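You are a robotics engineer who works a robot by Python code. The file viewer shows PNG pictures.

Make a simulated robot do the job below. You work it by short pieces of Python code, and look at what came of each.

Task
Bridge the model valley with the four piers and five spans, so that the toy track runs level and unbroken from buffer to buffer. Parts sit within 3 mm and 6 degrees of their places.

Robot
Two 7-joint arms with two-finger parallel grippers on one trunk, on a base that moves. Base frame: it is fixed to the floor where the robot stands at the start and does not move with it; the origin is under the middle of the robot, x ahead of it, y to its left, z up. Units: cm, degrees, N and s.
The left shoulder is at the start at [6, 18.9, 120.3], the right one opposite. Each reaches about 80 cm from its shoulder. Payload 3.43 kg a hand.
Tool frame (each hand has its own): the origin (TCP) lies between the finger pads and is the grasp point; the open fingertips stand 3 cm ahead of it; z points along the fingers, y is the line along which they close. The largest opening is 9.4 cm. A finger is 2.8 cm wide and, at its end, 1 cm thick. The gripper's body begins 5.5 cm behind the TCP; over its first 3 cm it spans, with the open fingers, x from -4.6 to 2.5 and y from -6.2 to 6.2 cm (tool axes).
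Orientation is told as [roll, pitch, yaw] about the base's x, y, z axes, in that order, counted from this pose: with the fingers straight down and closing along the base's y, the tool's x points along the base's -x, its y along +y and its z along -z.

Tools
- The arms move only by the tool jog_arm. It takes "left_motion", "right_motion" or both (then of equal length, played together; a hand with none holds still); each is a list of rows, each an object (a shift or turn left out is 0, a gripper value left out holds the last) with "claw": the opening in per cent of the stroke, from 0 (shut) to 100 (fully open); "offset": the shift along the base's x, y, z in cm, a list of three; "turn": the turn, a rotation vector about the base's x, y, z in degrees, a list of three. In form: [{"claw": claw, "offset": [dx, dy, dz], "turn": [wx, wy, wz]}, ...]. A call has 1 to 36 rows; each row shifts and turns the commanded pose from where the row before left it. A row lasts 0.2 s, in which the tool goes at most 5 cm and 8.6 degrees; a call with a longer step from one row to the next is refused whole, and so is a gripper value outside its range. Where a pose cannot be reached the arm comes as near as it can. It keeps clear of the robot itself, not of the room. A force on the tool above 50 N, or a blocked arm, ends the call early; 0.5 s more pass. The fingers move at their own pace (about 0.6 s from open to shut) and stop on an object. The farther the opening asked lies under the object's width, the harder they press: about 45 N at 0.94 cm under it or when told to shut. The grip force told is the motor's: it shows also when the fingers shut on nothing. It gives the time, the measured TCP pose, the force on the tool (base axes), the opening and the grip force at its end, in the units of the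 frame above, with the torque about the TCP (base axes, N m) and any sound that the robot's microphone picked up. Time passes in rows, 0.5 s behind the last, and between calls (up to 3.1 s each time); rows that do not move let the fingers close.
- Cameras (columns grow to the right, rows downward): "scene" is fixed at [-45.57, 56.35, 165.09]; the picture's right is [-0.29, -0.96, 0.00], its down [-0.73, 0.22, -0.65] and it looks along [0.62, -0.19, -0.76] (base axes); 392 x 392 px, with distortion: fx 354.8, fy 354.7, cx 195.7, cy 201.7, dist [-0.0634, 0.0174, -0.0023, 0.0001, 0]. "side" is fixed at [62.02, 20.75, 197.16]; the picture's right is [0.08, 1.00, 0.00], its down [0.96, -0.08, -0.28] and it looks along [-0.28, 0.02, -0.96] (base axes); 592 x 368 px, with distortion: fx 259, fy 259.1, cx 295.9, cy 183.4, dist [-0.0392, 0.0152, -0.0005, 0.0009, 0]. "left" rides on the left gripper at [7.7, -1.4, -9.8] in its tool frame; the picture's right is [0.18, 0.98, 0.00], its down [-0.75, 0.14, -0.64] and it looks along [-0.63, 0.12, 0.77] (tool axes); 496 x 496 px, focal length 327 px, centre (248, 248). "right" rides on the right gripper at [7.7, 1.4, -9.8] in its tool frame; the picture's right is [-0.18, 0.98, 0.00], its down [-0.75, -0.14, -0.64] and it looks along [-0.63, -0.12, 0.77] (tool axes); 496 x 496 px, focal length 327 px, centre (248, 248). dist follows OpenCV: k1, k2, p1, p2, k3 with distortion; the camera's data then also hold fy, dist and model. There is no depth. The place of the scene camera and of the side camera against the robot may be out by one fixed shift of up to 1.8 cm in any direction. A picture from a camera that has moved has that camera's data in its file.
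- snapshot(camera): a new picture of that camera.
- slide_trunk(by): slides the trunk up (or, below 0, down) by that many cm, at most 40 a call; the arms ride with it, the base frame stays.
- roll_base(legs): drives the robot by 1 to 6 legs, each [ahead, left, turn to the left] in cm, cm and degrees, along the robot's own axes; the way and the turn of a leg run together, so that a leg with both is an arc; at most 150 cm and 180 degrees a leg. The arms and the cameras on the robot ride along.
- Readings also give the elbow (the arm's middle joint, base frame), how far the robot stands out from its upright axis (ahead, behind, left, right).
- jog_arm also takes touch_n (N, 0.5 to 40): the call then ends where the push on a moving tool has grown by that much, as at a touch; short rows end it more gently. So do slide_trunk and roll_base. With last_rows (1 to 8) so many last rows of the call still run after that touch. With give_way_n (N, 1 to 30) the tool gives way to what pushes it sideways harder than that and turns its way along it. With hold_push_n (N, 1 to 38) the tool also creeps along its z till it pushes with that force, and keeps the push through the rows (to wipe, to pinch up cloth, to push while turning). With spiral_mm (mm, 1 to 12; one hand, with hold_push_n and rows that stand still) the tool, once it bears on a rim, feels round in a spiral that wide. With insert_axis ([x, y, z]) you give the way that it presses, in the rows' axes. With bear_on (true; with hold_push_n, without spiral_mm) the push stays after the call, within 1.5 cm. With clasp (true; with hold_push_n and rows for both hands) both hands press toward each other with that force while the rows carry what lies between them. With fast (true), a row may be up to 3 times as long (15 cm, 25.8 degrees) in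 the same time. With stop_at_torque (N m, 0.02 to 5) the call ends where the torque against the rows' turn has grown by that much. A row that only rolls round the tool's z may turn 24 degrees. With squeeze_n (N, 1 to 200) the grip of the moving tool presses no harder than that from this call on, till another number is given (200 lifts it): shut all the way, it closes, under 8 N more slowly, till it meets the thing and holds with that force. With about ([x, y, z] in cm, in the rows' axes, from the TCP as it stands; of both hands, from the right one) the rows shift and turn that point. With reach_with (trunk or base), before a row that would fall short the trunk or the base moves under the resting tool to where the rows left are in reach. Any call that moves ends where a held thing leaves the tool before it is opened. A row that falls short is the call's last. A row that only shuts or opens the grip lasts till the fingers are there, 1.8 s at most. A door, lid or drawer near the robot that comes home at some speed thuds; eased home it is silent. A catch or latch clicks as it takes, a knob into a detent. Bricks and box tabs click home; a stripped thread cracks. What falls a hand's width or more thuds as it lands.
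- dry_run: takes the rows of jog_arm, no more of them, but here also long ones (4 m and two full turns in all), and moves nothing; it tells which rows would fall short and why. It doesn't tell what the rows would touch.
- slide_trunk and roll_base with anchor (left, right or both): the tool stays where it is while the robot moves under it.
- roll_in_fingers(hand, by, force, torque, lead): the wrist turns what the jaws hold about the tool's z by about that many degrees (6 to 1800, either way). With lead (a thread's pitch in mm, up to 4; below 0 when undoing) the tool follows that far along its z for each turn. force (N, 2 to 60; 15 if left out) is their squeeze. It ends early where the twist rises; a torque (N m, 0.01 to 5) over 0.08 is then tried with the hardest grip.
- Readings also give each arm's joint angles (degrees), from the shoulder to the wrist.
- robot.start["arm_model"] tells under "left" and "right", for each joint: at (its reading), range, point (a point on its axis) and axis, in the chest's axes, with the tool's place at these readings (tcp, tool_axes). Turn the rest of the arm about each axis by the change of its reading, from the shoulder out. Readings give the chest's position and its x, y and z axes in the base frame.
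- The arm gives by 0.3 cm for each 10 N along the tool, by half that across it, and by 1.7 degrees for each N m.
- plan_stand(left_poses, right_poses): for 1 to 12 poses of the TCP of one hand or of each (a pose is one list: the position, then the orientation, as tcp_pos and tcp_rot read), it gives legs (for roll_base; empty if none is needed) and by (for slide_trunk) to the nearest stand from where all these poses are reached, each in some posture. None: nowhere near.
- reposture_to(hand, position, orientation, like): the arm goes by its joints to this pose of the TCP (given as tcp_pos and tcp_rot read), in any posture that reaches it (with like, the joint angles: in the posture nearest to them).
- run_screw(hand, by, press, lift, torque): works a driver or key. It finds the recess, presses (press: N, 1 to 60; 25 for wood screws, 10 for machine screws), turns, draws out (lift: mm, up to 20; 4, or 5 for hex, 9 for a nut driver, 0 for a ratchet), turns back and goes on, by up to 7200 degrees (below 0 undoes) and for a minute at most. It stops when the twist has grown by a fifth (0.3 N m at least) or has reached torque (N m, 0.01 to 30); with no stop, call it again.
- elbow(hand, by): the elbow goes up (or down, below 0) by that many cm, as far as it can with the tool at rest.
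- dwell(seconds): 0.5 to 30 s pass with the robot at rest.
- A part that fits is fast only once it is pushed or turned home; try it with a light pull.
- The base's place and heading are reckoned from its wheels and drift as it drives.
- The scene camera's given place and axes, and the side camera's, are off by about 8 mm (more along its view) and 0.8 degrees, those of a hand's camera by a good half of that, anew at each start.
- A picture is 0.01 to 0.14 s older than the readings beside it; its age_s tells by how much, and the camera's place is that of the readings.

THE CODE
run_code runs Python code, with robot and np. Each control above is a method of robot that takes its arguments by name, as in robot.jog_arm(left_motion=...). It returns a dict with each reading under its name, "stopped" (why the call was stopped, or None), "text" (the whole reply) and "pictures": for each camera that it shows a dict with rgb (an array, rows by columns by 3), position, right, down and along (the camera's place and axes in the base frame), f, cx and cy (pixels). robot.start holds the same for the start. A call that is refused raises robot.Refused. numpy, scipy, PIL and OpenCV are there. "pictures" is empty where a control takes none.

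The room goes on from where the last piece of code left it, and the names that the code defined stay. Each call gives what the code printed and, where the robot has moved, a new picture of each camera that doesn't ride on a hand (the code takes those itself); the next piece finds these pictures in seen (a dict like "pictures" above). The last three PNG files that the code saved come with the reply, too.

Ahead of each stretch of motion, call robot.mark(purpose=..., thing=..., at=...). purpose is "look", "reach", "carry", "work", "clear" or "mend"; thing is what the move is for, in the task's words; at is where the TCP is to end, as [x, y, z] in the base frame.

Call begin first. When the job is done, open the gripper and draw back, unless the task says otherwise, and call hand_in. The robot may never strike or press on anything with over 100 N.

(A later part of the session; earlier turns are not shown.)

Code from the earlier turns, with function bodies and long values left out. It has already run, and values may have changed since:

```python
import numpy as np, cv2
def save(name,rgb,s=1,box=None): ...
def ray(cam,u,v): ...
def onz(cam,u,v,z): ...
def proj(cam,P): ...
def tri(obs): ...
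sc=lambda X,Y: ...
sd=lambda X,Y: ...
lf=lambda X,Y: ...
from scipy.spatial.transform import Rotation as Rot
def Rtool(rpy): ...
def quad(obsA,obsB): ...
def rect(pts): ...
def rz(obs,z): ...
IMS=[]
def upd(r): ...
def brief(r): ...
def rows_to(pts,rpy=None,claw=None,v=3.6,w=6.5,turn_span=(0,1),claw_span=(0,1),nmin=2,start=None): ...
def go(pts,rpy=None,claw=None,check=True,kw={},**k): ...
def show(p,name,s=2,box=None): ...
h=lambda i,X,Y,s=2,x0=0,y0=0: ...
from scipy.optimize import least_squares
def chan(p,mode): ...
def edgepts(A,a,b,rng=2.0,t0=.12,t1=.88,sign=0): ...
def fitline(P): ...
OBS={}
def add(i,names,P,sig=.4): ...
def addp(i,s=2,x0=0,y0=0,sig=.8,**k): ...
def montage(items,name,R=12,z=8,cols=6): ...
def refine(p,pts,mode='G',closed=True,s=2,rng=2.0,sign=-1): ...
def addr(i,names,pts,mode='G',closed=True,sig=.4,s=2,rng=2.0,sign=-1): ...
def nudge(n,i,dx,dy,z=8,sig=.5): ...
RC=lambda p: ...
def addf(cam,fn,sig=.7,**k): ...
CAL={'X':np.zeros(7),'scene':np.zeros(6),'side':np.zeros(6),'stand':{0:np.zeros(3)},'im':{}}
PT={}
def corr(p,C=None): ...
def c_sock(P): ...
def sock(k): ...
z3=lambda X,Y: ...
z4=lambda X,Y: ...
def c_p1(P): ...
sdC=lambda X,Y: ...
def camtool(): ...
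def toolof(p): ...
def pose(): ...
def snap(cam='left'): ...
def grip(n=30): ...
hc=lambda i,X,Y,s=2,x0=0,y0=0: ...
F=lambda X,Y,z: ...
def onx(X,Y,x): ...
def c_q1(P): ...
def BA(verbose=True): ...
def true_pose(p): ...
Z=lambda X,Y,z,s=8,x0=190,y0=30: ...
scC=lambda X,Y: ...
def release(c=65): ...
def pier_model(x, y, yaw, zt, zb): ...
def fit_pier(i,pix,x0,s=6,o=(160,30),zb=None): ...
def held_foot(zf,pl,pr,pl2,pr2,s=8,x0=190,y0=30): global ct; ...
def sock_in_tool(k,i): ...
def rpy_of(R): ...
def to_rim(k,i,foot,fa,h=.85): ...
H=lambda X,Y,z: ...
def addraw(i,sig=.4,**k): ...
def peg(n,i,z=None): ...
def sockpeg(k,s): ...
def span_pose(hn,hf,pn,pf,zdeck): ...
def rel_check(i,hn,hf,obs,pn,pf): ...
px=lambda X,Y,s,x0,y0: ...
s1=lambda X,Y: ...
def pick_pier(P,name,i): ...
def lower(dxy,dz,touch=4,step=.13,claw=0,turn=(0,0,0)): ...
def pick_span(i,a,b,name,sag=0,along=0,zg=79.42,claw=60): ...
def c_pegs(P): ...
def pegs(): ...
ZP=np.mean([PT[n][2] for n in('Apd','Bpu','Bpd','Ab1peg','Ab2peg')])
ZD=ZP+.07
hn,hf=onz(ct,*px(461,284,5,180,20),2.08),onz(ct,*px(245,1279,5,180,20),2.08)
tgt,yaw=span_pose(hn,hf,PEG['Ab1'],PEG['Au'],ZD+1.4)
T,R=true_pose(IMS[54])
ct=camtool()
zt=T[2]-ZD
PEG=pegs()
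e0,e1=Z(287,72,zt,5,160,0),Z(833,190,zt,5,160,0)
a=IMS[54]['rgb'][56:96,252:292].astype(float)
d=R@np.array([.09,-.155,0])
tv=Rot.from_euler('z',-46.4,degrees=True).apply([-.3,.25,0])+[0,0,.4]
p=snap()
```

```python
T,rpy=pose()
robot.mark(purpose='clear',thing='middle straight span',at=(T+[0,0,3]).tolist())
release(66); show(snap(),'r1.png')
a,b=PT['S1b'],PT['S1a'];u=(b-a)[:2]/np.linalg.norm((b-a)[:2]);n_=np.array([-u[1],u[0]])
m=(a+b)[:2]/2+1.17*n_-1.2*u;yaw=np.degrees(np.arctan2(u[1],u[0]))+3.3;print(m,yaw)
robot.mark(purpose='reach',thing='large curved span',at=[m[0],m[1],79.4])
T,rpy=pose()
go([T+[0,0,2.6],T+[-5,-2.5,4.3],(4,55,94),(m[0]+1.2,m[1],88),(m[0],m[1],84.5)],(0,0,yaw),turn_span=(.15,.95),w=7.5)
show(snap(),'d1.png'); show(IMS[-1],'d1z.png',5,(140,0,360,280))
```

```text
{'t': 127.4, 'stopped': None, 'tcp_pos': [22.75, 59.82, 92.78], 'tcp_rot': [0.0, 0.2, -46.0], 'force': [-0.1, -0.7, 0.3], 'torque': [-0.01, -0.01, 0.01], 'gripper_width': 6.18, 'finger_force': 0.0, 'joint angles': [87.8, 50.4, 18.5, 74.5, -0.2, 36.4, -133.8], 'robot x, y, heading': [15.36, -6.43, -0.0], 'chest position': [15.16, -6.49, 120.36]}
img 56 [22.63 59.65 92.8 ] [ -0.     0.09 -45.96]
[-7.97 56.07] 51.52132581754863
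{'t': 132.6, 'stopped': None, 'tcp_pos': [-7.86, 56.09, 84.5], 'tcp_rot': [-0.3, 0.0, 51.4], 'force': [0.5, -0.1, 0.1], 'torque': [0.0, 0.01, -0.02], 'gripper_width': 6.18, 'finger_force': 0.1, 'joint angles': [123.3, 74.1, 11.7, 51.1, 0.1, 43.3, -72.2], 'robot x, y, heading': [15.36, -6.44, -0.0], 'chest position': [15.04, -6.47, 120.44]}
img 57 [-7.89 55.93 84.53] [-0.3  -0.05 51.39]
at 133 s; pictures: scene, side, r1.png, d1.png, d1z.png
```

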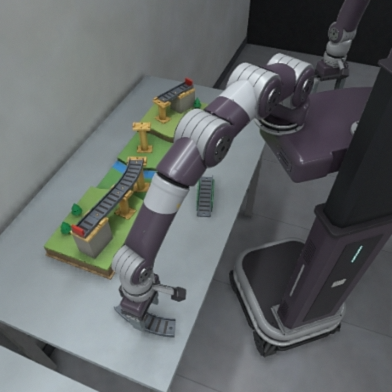

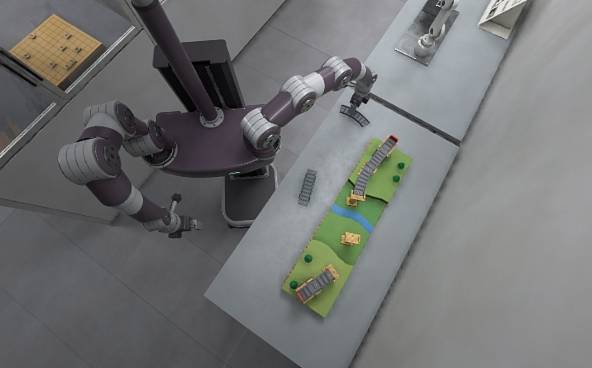

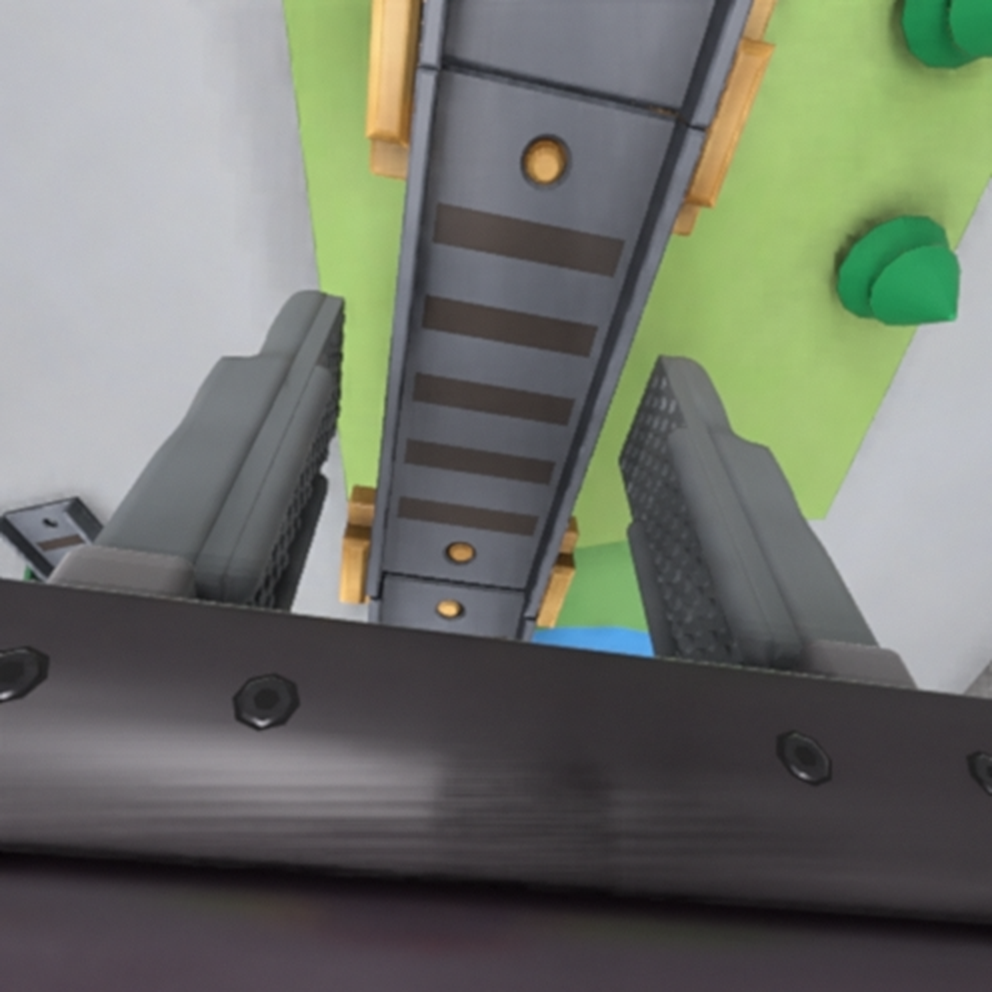

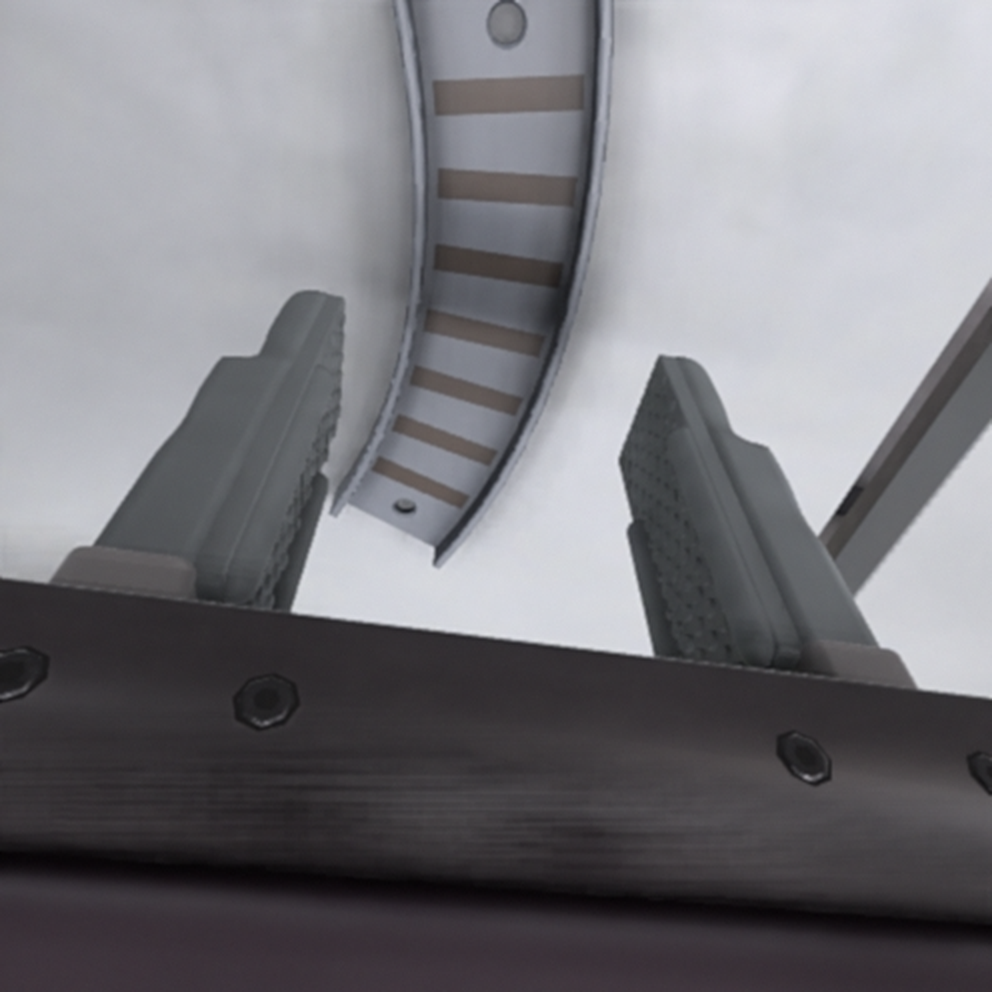

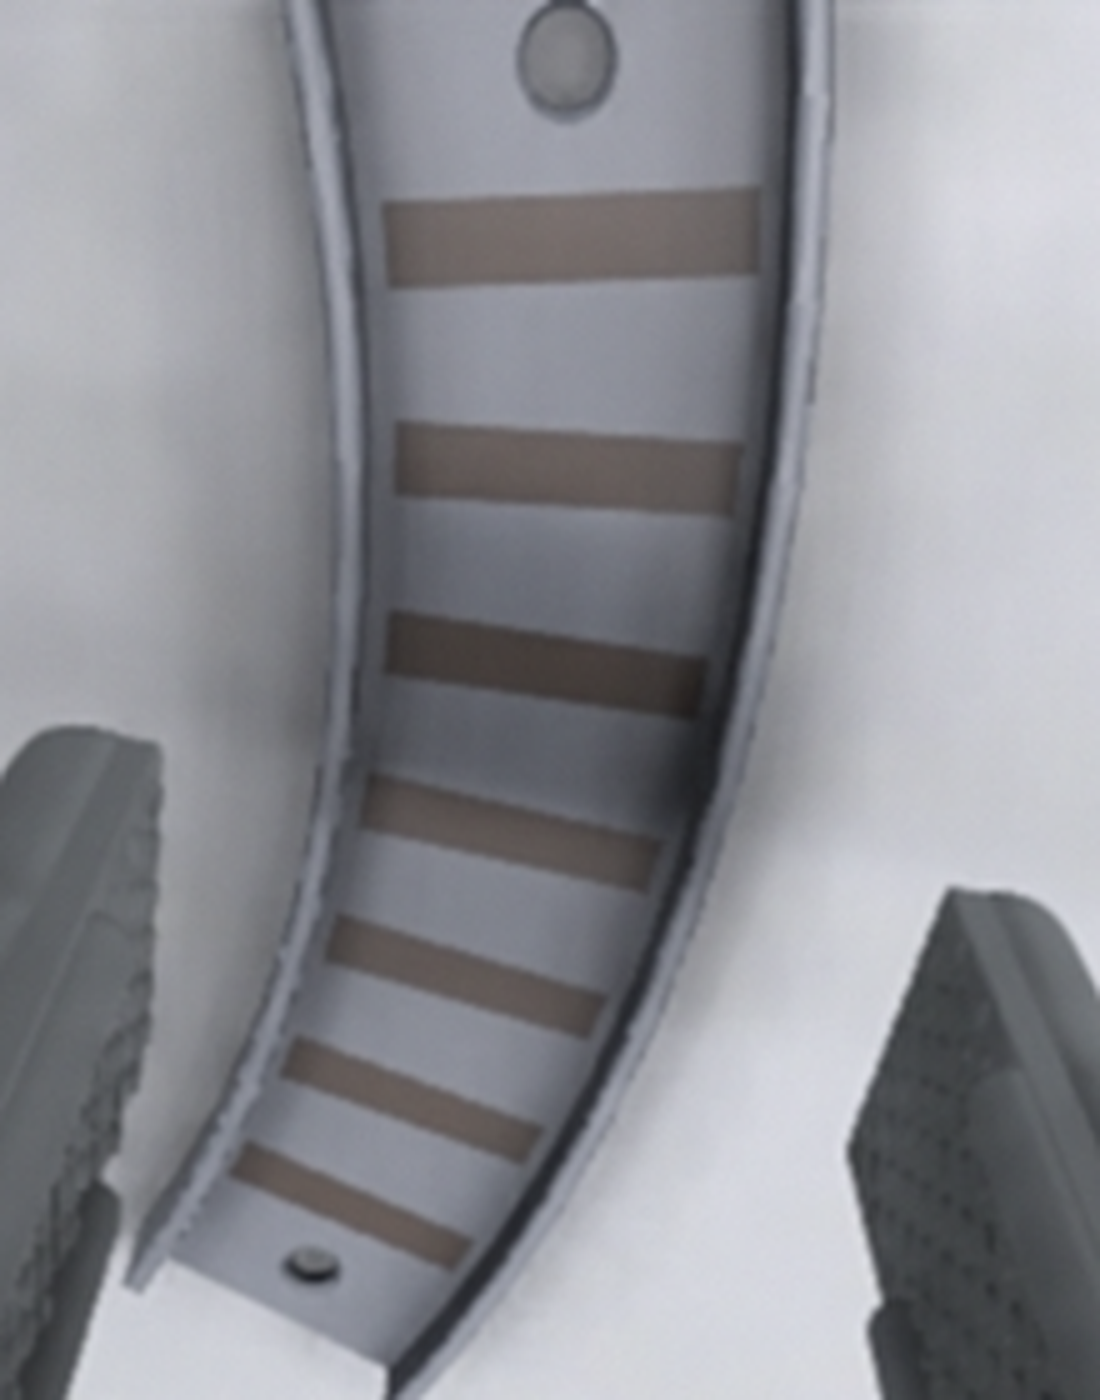

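```python
addp(57,5,140,0,.35,S1b=(567,60),S1a=(312,1266))
addp(56,Ab1peg=(545,161),Apu=(461,552),Apd=(449,608),abF=(826,518),S3a=(50,523),ab1c=(370,174),sig=.6)
SD=BA(False);print(CAL['im'][57],PT['S1a'],PT['S1b'],PT['Apu'])
W=lambda X,Y:onz(*hc(57,X,Y,5,140,0),77.24)
M1={'hn':W(567,60),'hf':W(312,1266),'s0':W(382,203),'s1':W(761,187),'s2':W(758,273),'s3':W(388,288),'t0':W(248,1140),'t1':W(474,1243),'t2':W(454,1273),'t3':W(230,1173),'u0':W(297,1038),'u1':W(546,1129)}
a,b=M1['hn'],M1['hf'];L=np.linalg.norm(a-b);u=(b-a)/L;n_=np.array([-u[1],u[0],0])
mid=np.mean([W(376,774),W(665,842),W(648,894),W(362,826)],0);print(L,'mid sleeper',(mid-(a+b)/2)@u,(mid-(a+b)/2)@n_)
sag=(mid-(a+b)/2)@n_;Rr=L*L/8/sag+sag/2;print(Rr)
c=(a+b)/2+(sag-1.2**2/2/Rr)*n_-1.2*u;yaw=np.degrees(np.arctan2(u[1],u[0])+1.2/Rr);e=np.array([np.cos(np.radians(yaw)),np.sin(np.radians(yaw)),0])
pg=pick_span(57,c-e,c+e,'large curved span',zg=79.4)
show(pg,'e1z.png',4,(130,0,380,330))
```

```text
[-0.03  0.03  0.01  0.04  0.03  0.04] [-1.57 61.4  77.12] [-10.91  50.88  77.33] [26.1  56.18 90.59]
13.951999350597395 mid sleeper 0.040986679819031716 1.2208389067030503
20.54121097816833
[-7.89 55.94 79.4 ] 51.695504515476784
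{'t': 135.4, 'stopped': None, 'tcp_pos': [-7.81, 56.12, 79.41], 'tcp_rot': [0.0, 0.1, 51.8], 'force': [0.7, 0.2, -0.6], 'torque': [-0.04, -0.01, 0.01], 'gripper_width': 5.71, 'finger_force': 0.0, 'joint angles': [123.2, 83.9, 9.8, 43.7, -0.2, 42.5, -71.2], 'robot x, y, heading': [15.36, -6.44, -0.0], 'chest position': [15.03, -6.47, 120.44]}
img 58 [-7.84 56.02 79.51] [ 0.05  0.16 52.01]
{'t': 136.4, 'stopped': None, 'tcp_pos': [-7.76, 56.14, 79.4], 'tcp_rot': [-0.1, 0.1, 51.8], 'force': [0.1, -0.8, 1.1], 'torque': [0.0, 0.04, 0.01], 'gripper_width': 4.39, 'finger_force': 45.8, 'joint angles': [123.1, 84.0, 9.7, 43.6, -0.2, 42.7, -71.2], 'robot x, y, heading': [15.36, -6.44, -0.0], 'chest position': [15.04, -6.48, 120.44]}
img 59 [-7.8  56.04 79.5 ] [-0.04  0.18 52.01]
at 136 s; pictures: scene, side, e0.png, e1.png, e1z.png
```

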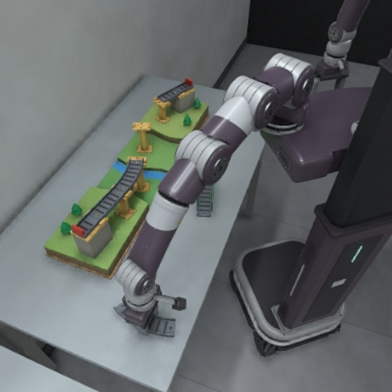

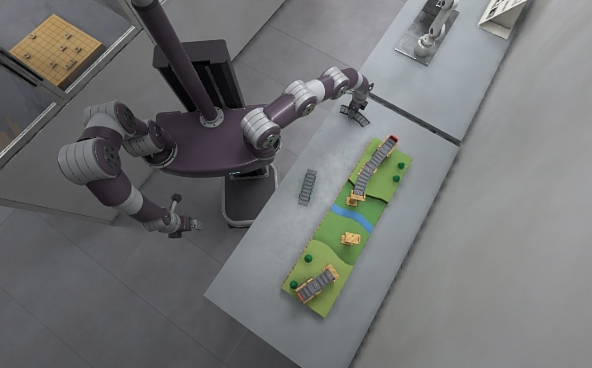

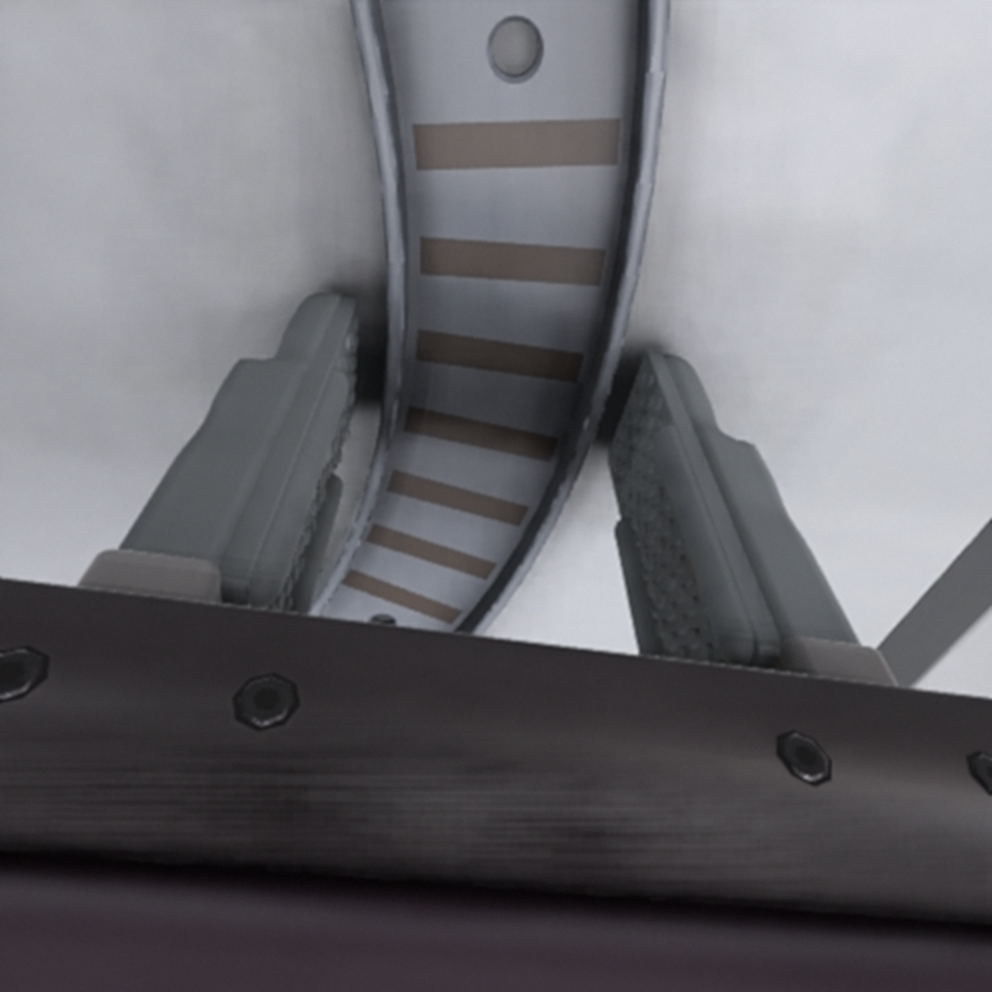

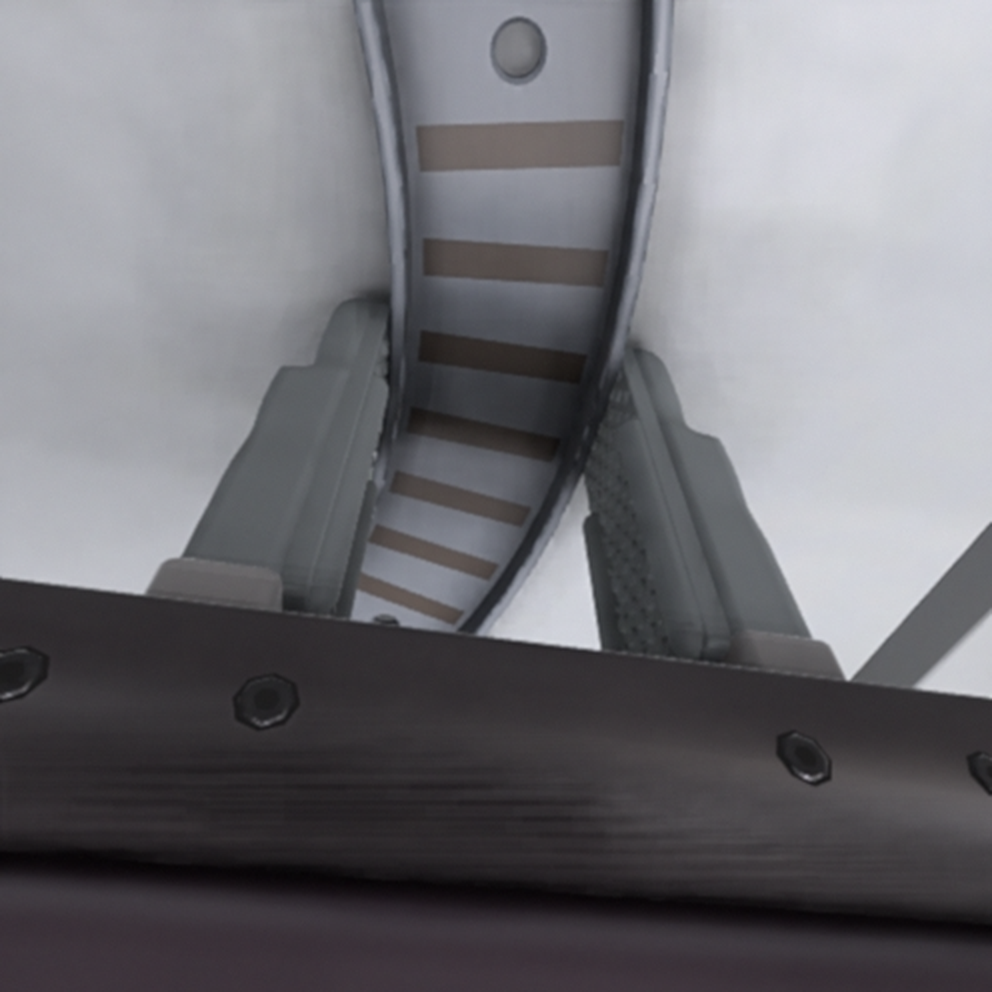

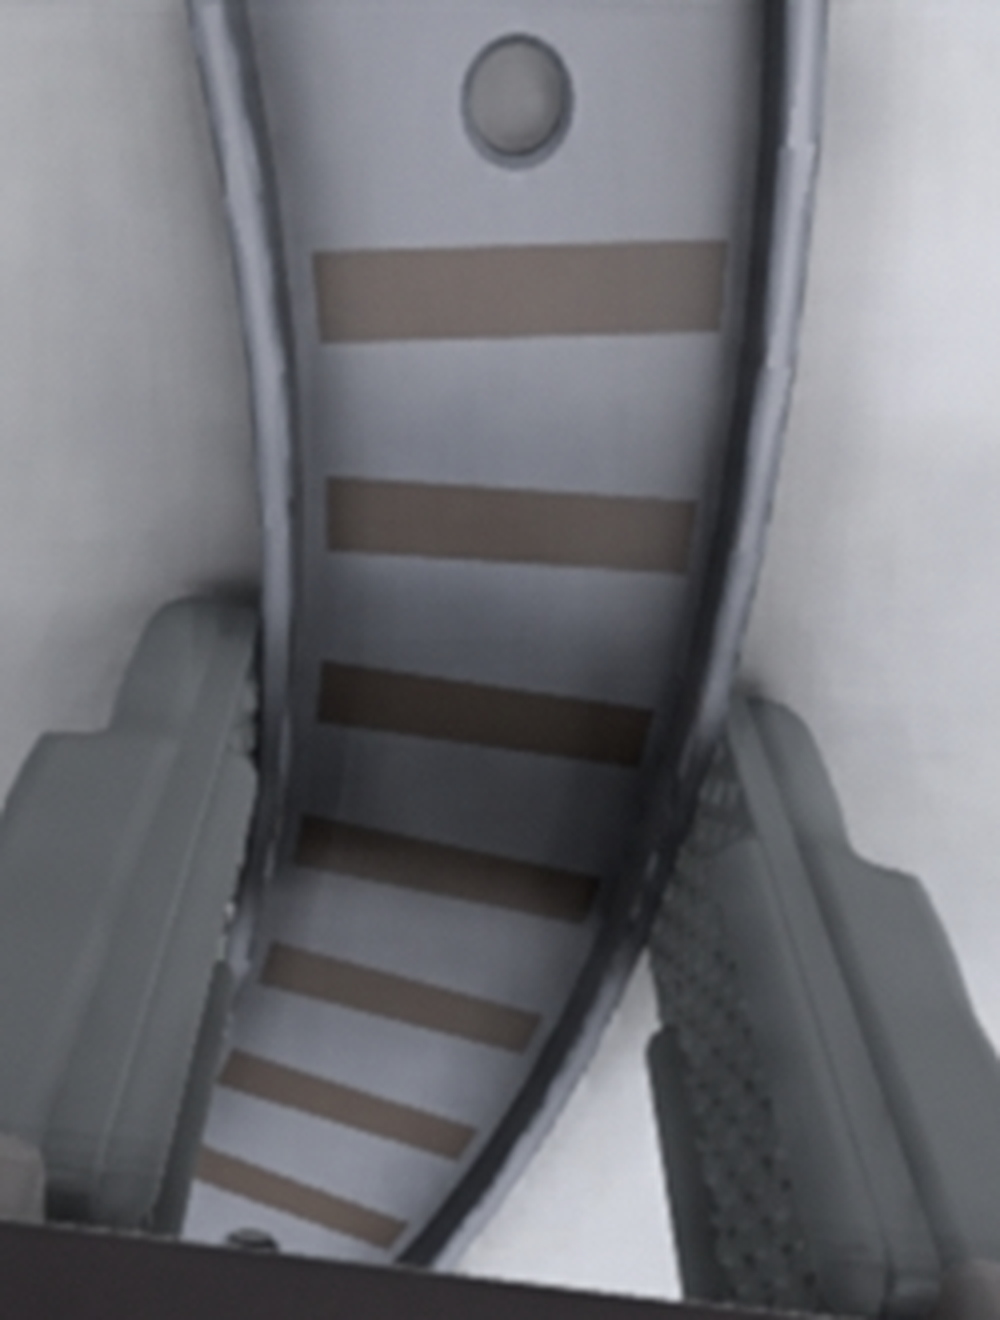

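```python
def fit_held(M,obs,z0):
    ct=camtool();a,b=M['hn'],M['hf'];u=(b-a)/np.linalg.norm(b-a);n_=np.array([-u[1],u[0],0])
    loc={k:np.array([-(v-a)@u,(v-a)@n_,0]) for k,v in M.items()}
    def place(x,k): return Rot.from_euler('z',x[3],degrees=True).apply(loc[k])+x[:3]
    r=least_squares(lambda x:np.r_[np.concatenate([proj(ct,place(x,k))[0]-uv for k,uv in obs.items()]),(x[2]-z0)/.2],[5.8,0,z0,0],loss='soft_l1',f_scale=.5)
    print('held',r.x,'res',r.fun.round(1));return place(r.x,'hn'),place(r.x,'hf')
ob={k:px(*v,4,130,0) for k,v in dict(hn=(518,102),s0=(313,254),s1=(728,240),s2=(720,329),s3=(321,344),t1=(410,1224),t2=(390,1249),u0=(236,1050),u1=(479,1131)).items()}
hn,hf=fit_held(M1,ob,2.26);print(hn,hf,proj(camtool(),hf),px(252,1245,4,130,0))
PEG=pegs();print(np.linalg.norm(PEG['Cd']-PEG['Du']))
tgt,yaw=span_pose(hn,hf,PEG['Cd'],PEG['Du'],ZD+1.4);print(tgt,yaw)
robot.mark(purpose='carry',thing='large curved span',at=(tgt-[0,0,1.4]).tolist())
T,_=pose()
go([T+[0.1,-0.1,2.5],(-2,50,89),(19,41,96),(42,38,96.5),tgt+[-4.5,-2,1.8],tgt],(0,0,yaw),claw=0,turn_span=(.12,.85),v=4.2)
p=snap();show(p,'c1.png');show(p,'c1z.png',4,(130,0,380,330))
```

```text
held [ 5.87 -0.7   2.23  3.5 ] res [-0.   0.2  0.  -0.  -0.1  0.1  0.2  0.2 -0.2 -0.4 -0.1  0.1  0.1  0.  -0.3  0.1  0.5 -0.5 -0.1]
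[ 5.87 -0.7   2.23] [-8.05 -1.56  2.23] [[192.82 310.38]] [192.62 310.88]
Au [26.1  56.18 90.59] [26.1  56.19 90.62]
Cu [54.74 43.97 90.62] [54.71 43.97 90.62]
Cd [56.81 43.37 90.62] [56.81 43.39 90.62]
Du [67.78 34.68 90.66] [67.83 34.7  90.62]
Dd [68.82 32.78 90.67] [68.9  32.8  90.62]
14.01586440969535
[62.06 40.58 94.32] -34.81751486446375
{'t': 142.9, 'stopped': None, 'tcp_pos': [62.1, 40.66, 94.18], 'tcp_rot': [0.1, 0.0, -34.9], 'force': [-0.5, 0.2, -0.5], 'torque': [0.02, 0.0, -0.01], 'gripper_width': 4.39, 'finger_force': 44.8, 'joint angles': [34.5, 52.1, 17.7, 67.6, 0.0, 42.4, -69.6], 'robot x, y, heading': [15.36, -6.44, -0.0], 'chest position': [15.3, -6.44, 120.35]}
img 60 [61.89 40.72 94.34] [  0.13  -0.13 -34.92]
at 143 s; pictures: scene, side, c1.png, c1z.png
```

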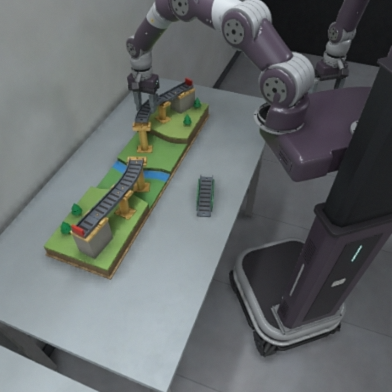

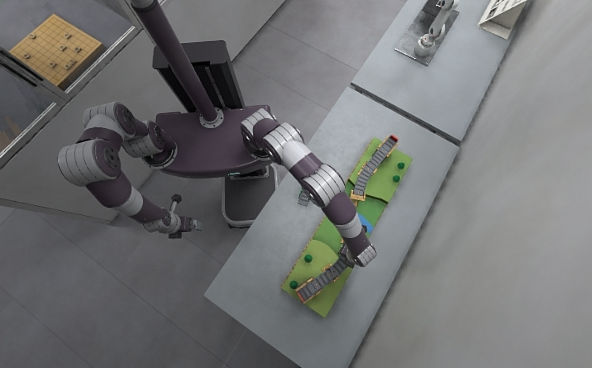

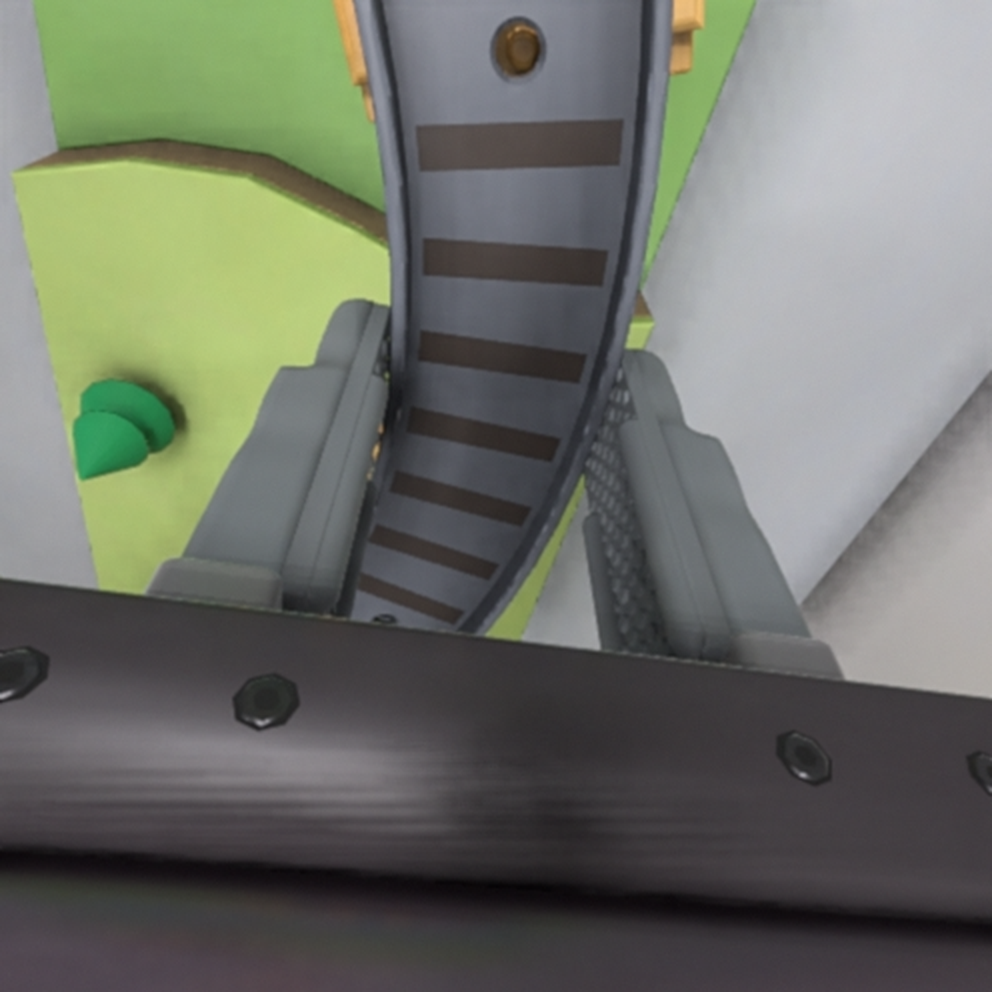

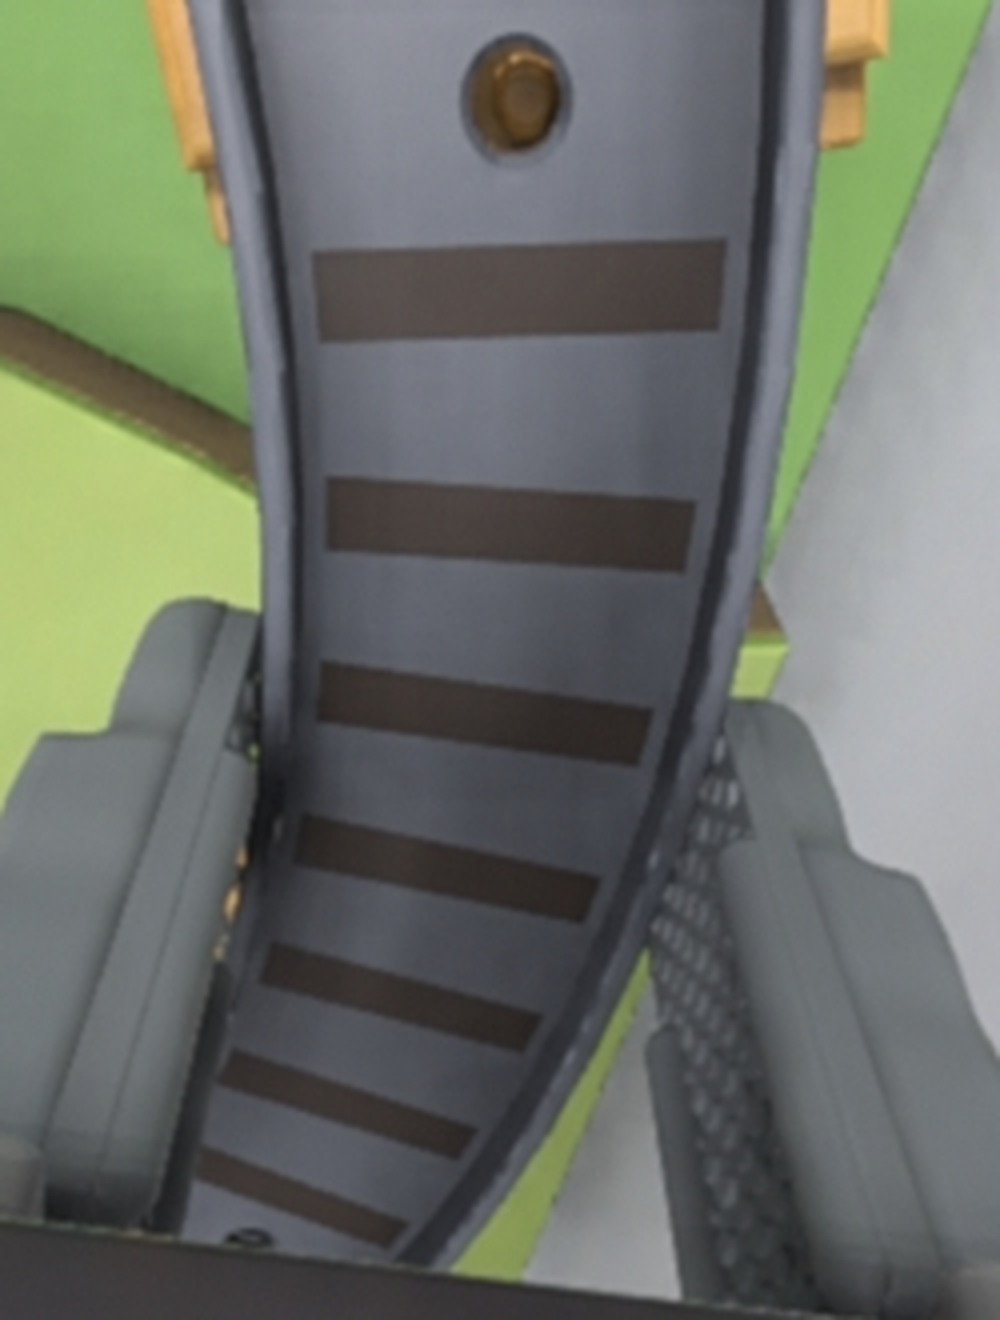

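```python
addp(60,4,130,0,.3,Cpd=(528,94))
addp(60,cdN=(13,174),cdF=(654,324),tree=(81,480),sig=.6)
addp(48,tree=(127,223),sig=.7);addp(50,tree=(104,234),sig=.7);addp(0,tree=(507,516),sig=.6)
SD=BA(False);print(CAL['im'][60],PT['Cpd'],PT['tree'])
for n in('Cpd','cdN','cdF','tree'): print(n,proj(corr(IMS[60]),PT[n])[0]-OBS[(n,60)][:2])
PEG=pegs();PEG['Cd']=peg('Cpd',60,ZP);PEG['Du']=PT['Dpu']
d,dy=rel_check(60,hn,hf,[(PEG['Cd'],px(528,94,4,130,0))],PEG['Cd'],PEG['Du'])
```

```text
[ 0.01 -0.07 -0.01 -0.12  0.06 -0.02] [56.82 43.49 90.47] [62.17 25.59 87.25]
Cpd [0.02 0.06]
cdN [-0.01 -0.09]
cdF [-0.59 -0.56]
tree [-0.02  0.29]
Au [26.1  56.19 90.6 ] [26.1  56.2  90.62]
Cu [54.72 43.99 90.62] [54.71 43.98 90.62]
Cd [56.82 43.49 90.47] [56.81 43.4  90.62]
Du [67.79 34.7  90.65] [67.84 34.71 90.62]
Dd [68.82 32.79 90.68] [68.91 32.81 90.62]
pose fix [-0.01 -0.02  0.01 -0.  ] res [-0.  -0.  -0.1 -0.2  0.  -0. ] 
err near [ 0.13  0.08 -1.46] far [ 0.19 -0.04 -1.47] shift [ 0.16  0.02 -1.47] dyaw -0.24
at 143 s; pictures: none, as the robot has not moved
```

```python
lower([.16,.04],2.0,touch=3.5,step=.16,turn=(0,0.1,-.1))
p=snap();show(p,'c1.png');show(p,'c1z.png',4,(130,0,380,330))
```

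```text
{'t': 145.8, 'stopped': "stopped in row 12 (left hand): the force on the tool changed by as much as was asked; the commanded pose now lies on the row's line, as far along as the tool got", 'tcp_pos': [62.14, 40.67, 92.89], 'tcp_rot': [0.0, 0.1, -34.9], 'force': [1.4, 0.3, 1.1], 'torque': [0.0, 0.12, 0.02], 'gripper_width': 4.39, 'finger_force': 44.8, 'joint angles': [34.4, 54.3, 17.6, 66.0, -0.2, 41.9, -69.3], 'robot x, y, heading': [15.36, -6.44, -0.0], 'chest position': [15.3, -6.47, 120.34]}
  >> stopped in row 12 (left hand): the force on the tool changed by as much as was asked; the commanded pose now lies on the row's line, as far along as the tool got
img 61 [62.19 40.63 92.9 ] [  0.15   0.04 -34.87]
at 146 s; pictures: scene, side, c1.png, c1z.png
```

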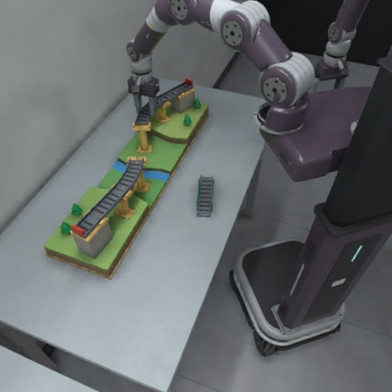

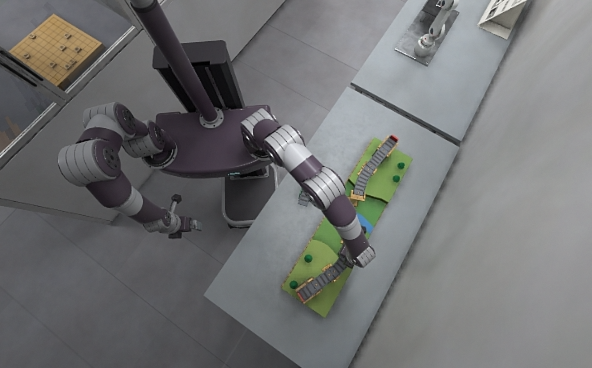

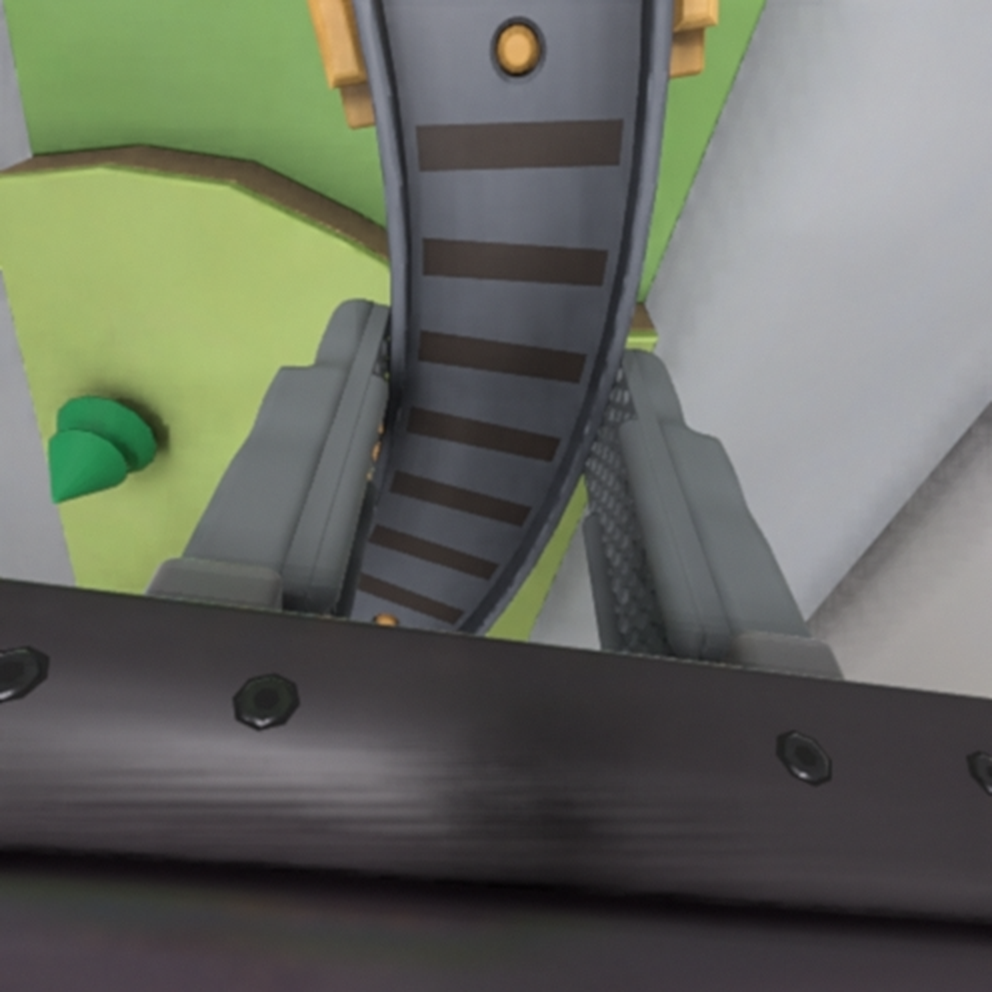

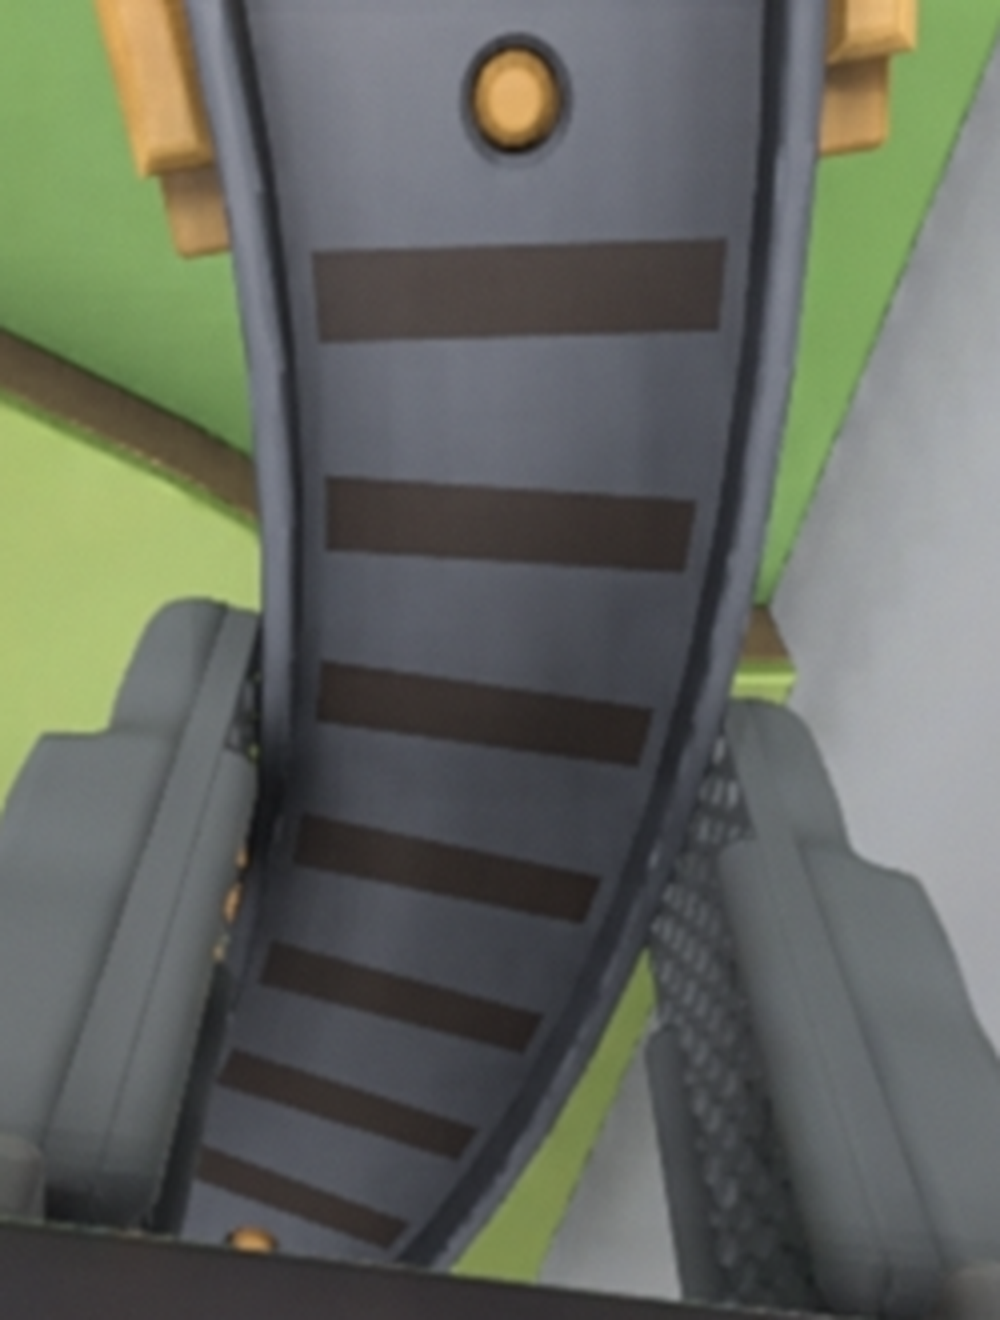

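```python
T,rpy=pose()
robot.mark(purpose='clear',thing='large curved span',at=(T+[0,0,4.5]).tolist())
release(66); snap()
T,rpy=pose()
go([T+[0,0,2.6],T+[-1.5,-.8,5.5]],(0,0,-33),turn_span=(.4,1),v=3);show(snap(),'r1.png')
a,b=PT['S3a'],PT['S3b'];u=(b-a)[:2]/np.linalg.norm((b-a)[:2])
m=a[:2]+5.85*u;yaw=np.degrees(np.arctan2(u[1],u[0]));print(m,yaw,np.linalg.norm(a-b))
robot.mark(purpose='reach',thing='truss span',at=[m[0],m[1],79.6])
print(robot.dry_run(left_motion=rows_to([(42,33.5,96),(m[0]+2,m[1],90),(m[0],m[1],85.5),(m[0],m[1],79.2)],(0,0,yaw)))['text'])
go([(42,33.5,96),(m[0]+2,m[1],90),(m[0],m[1],85.5)],(0,0,yaw),claw=75)
show(snap(),'d1.png'); show(IMS[-1],'d1z.png',5,(150,0,370,290))
```

```text
{'t': 146.4, 'stopped': None, 'tcp_pos': [62.23, 40.78, 92.8], 'tcp_rot': [0.0, 0.3, -34.8], 'force': [-0.2, 0.1, 0.2], 'torque': [0.03, -0.03, 0.0], 'gripper_width': 6.22, 'finger_force': 0.0, 'joint angles': [34.4, 54.5, 17.5, 65.8, -0.2, 42.1, -69.3], 'robot x, y, heading': [15.36, -6.44, -0.0], 'chest position': [15.31, -6.44, 120.34]}
img 62 [62.12 40.7  93.01] [  0.     0.2  -34.88]
{'t': 147.5, 'stopped': None, 'tcp_pos': [60.78, 39.81, 98.5], 'tcp_rot': [0.0, -0.2, -32.9], 'force': [0.1, -1.0, 0.3], 'torque': [-0.01, -0.01, 0.01], 'gripper_width': 6.22, 'finger_force': 0.0, 'joint angles': [34.6, 44.2, 18.2, 73.3, 0.3, 44.2, -68.0], 'robot x, y, heading': [15.36, -6.44, -0.0], 'chest position': [15.28, -6.46, 120.34]}
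img 63 [60.67 39.78 98.6 ] [ -0.04  -0.13 -32.94]
[27.78 29.54] -21.159652447112233 15.788691501383651
every row is in reach
{'t': 151.6, 'stopped': None, 'tcp_pos': [27.79, 29.67, 85.3], 'tcp_rot': [0.0, -0.2, -21.5], 'force': [0.3, 0.5, 0.0], 'torque': [0.01, -0.03, -0.03], 'gripper_width': 7.05, 'finger_force': 0.1, 'joint angles': [68.8, 24.9, 59.2, 112.3, -0.8, -16.6, -89.8], 'robot x, y, heading': [15.36, -6.44, -0.0], 'chest position': [15.07, -6.41, 120.12]}
img 64 [27.8  29.53 85.36] [ -0.02  -0.32 -21.52]
at 152 s; pictures: scene, side, r1.png, d1.png, d1z.png
```

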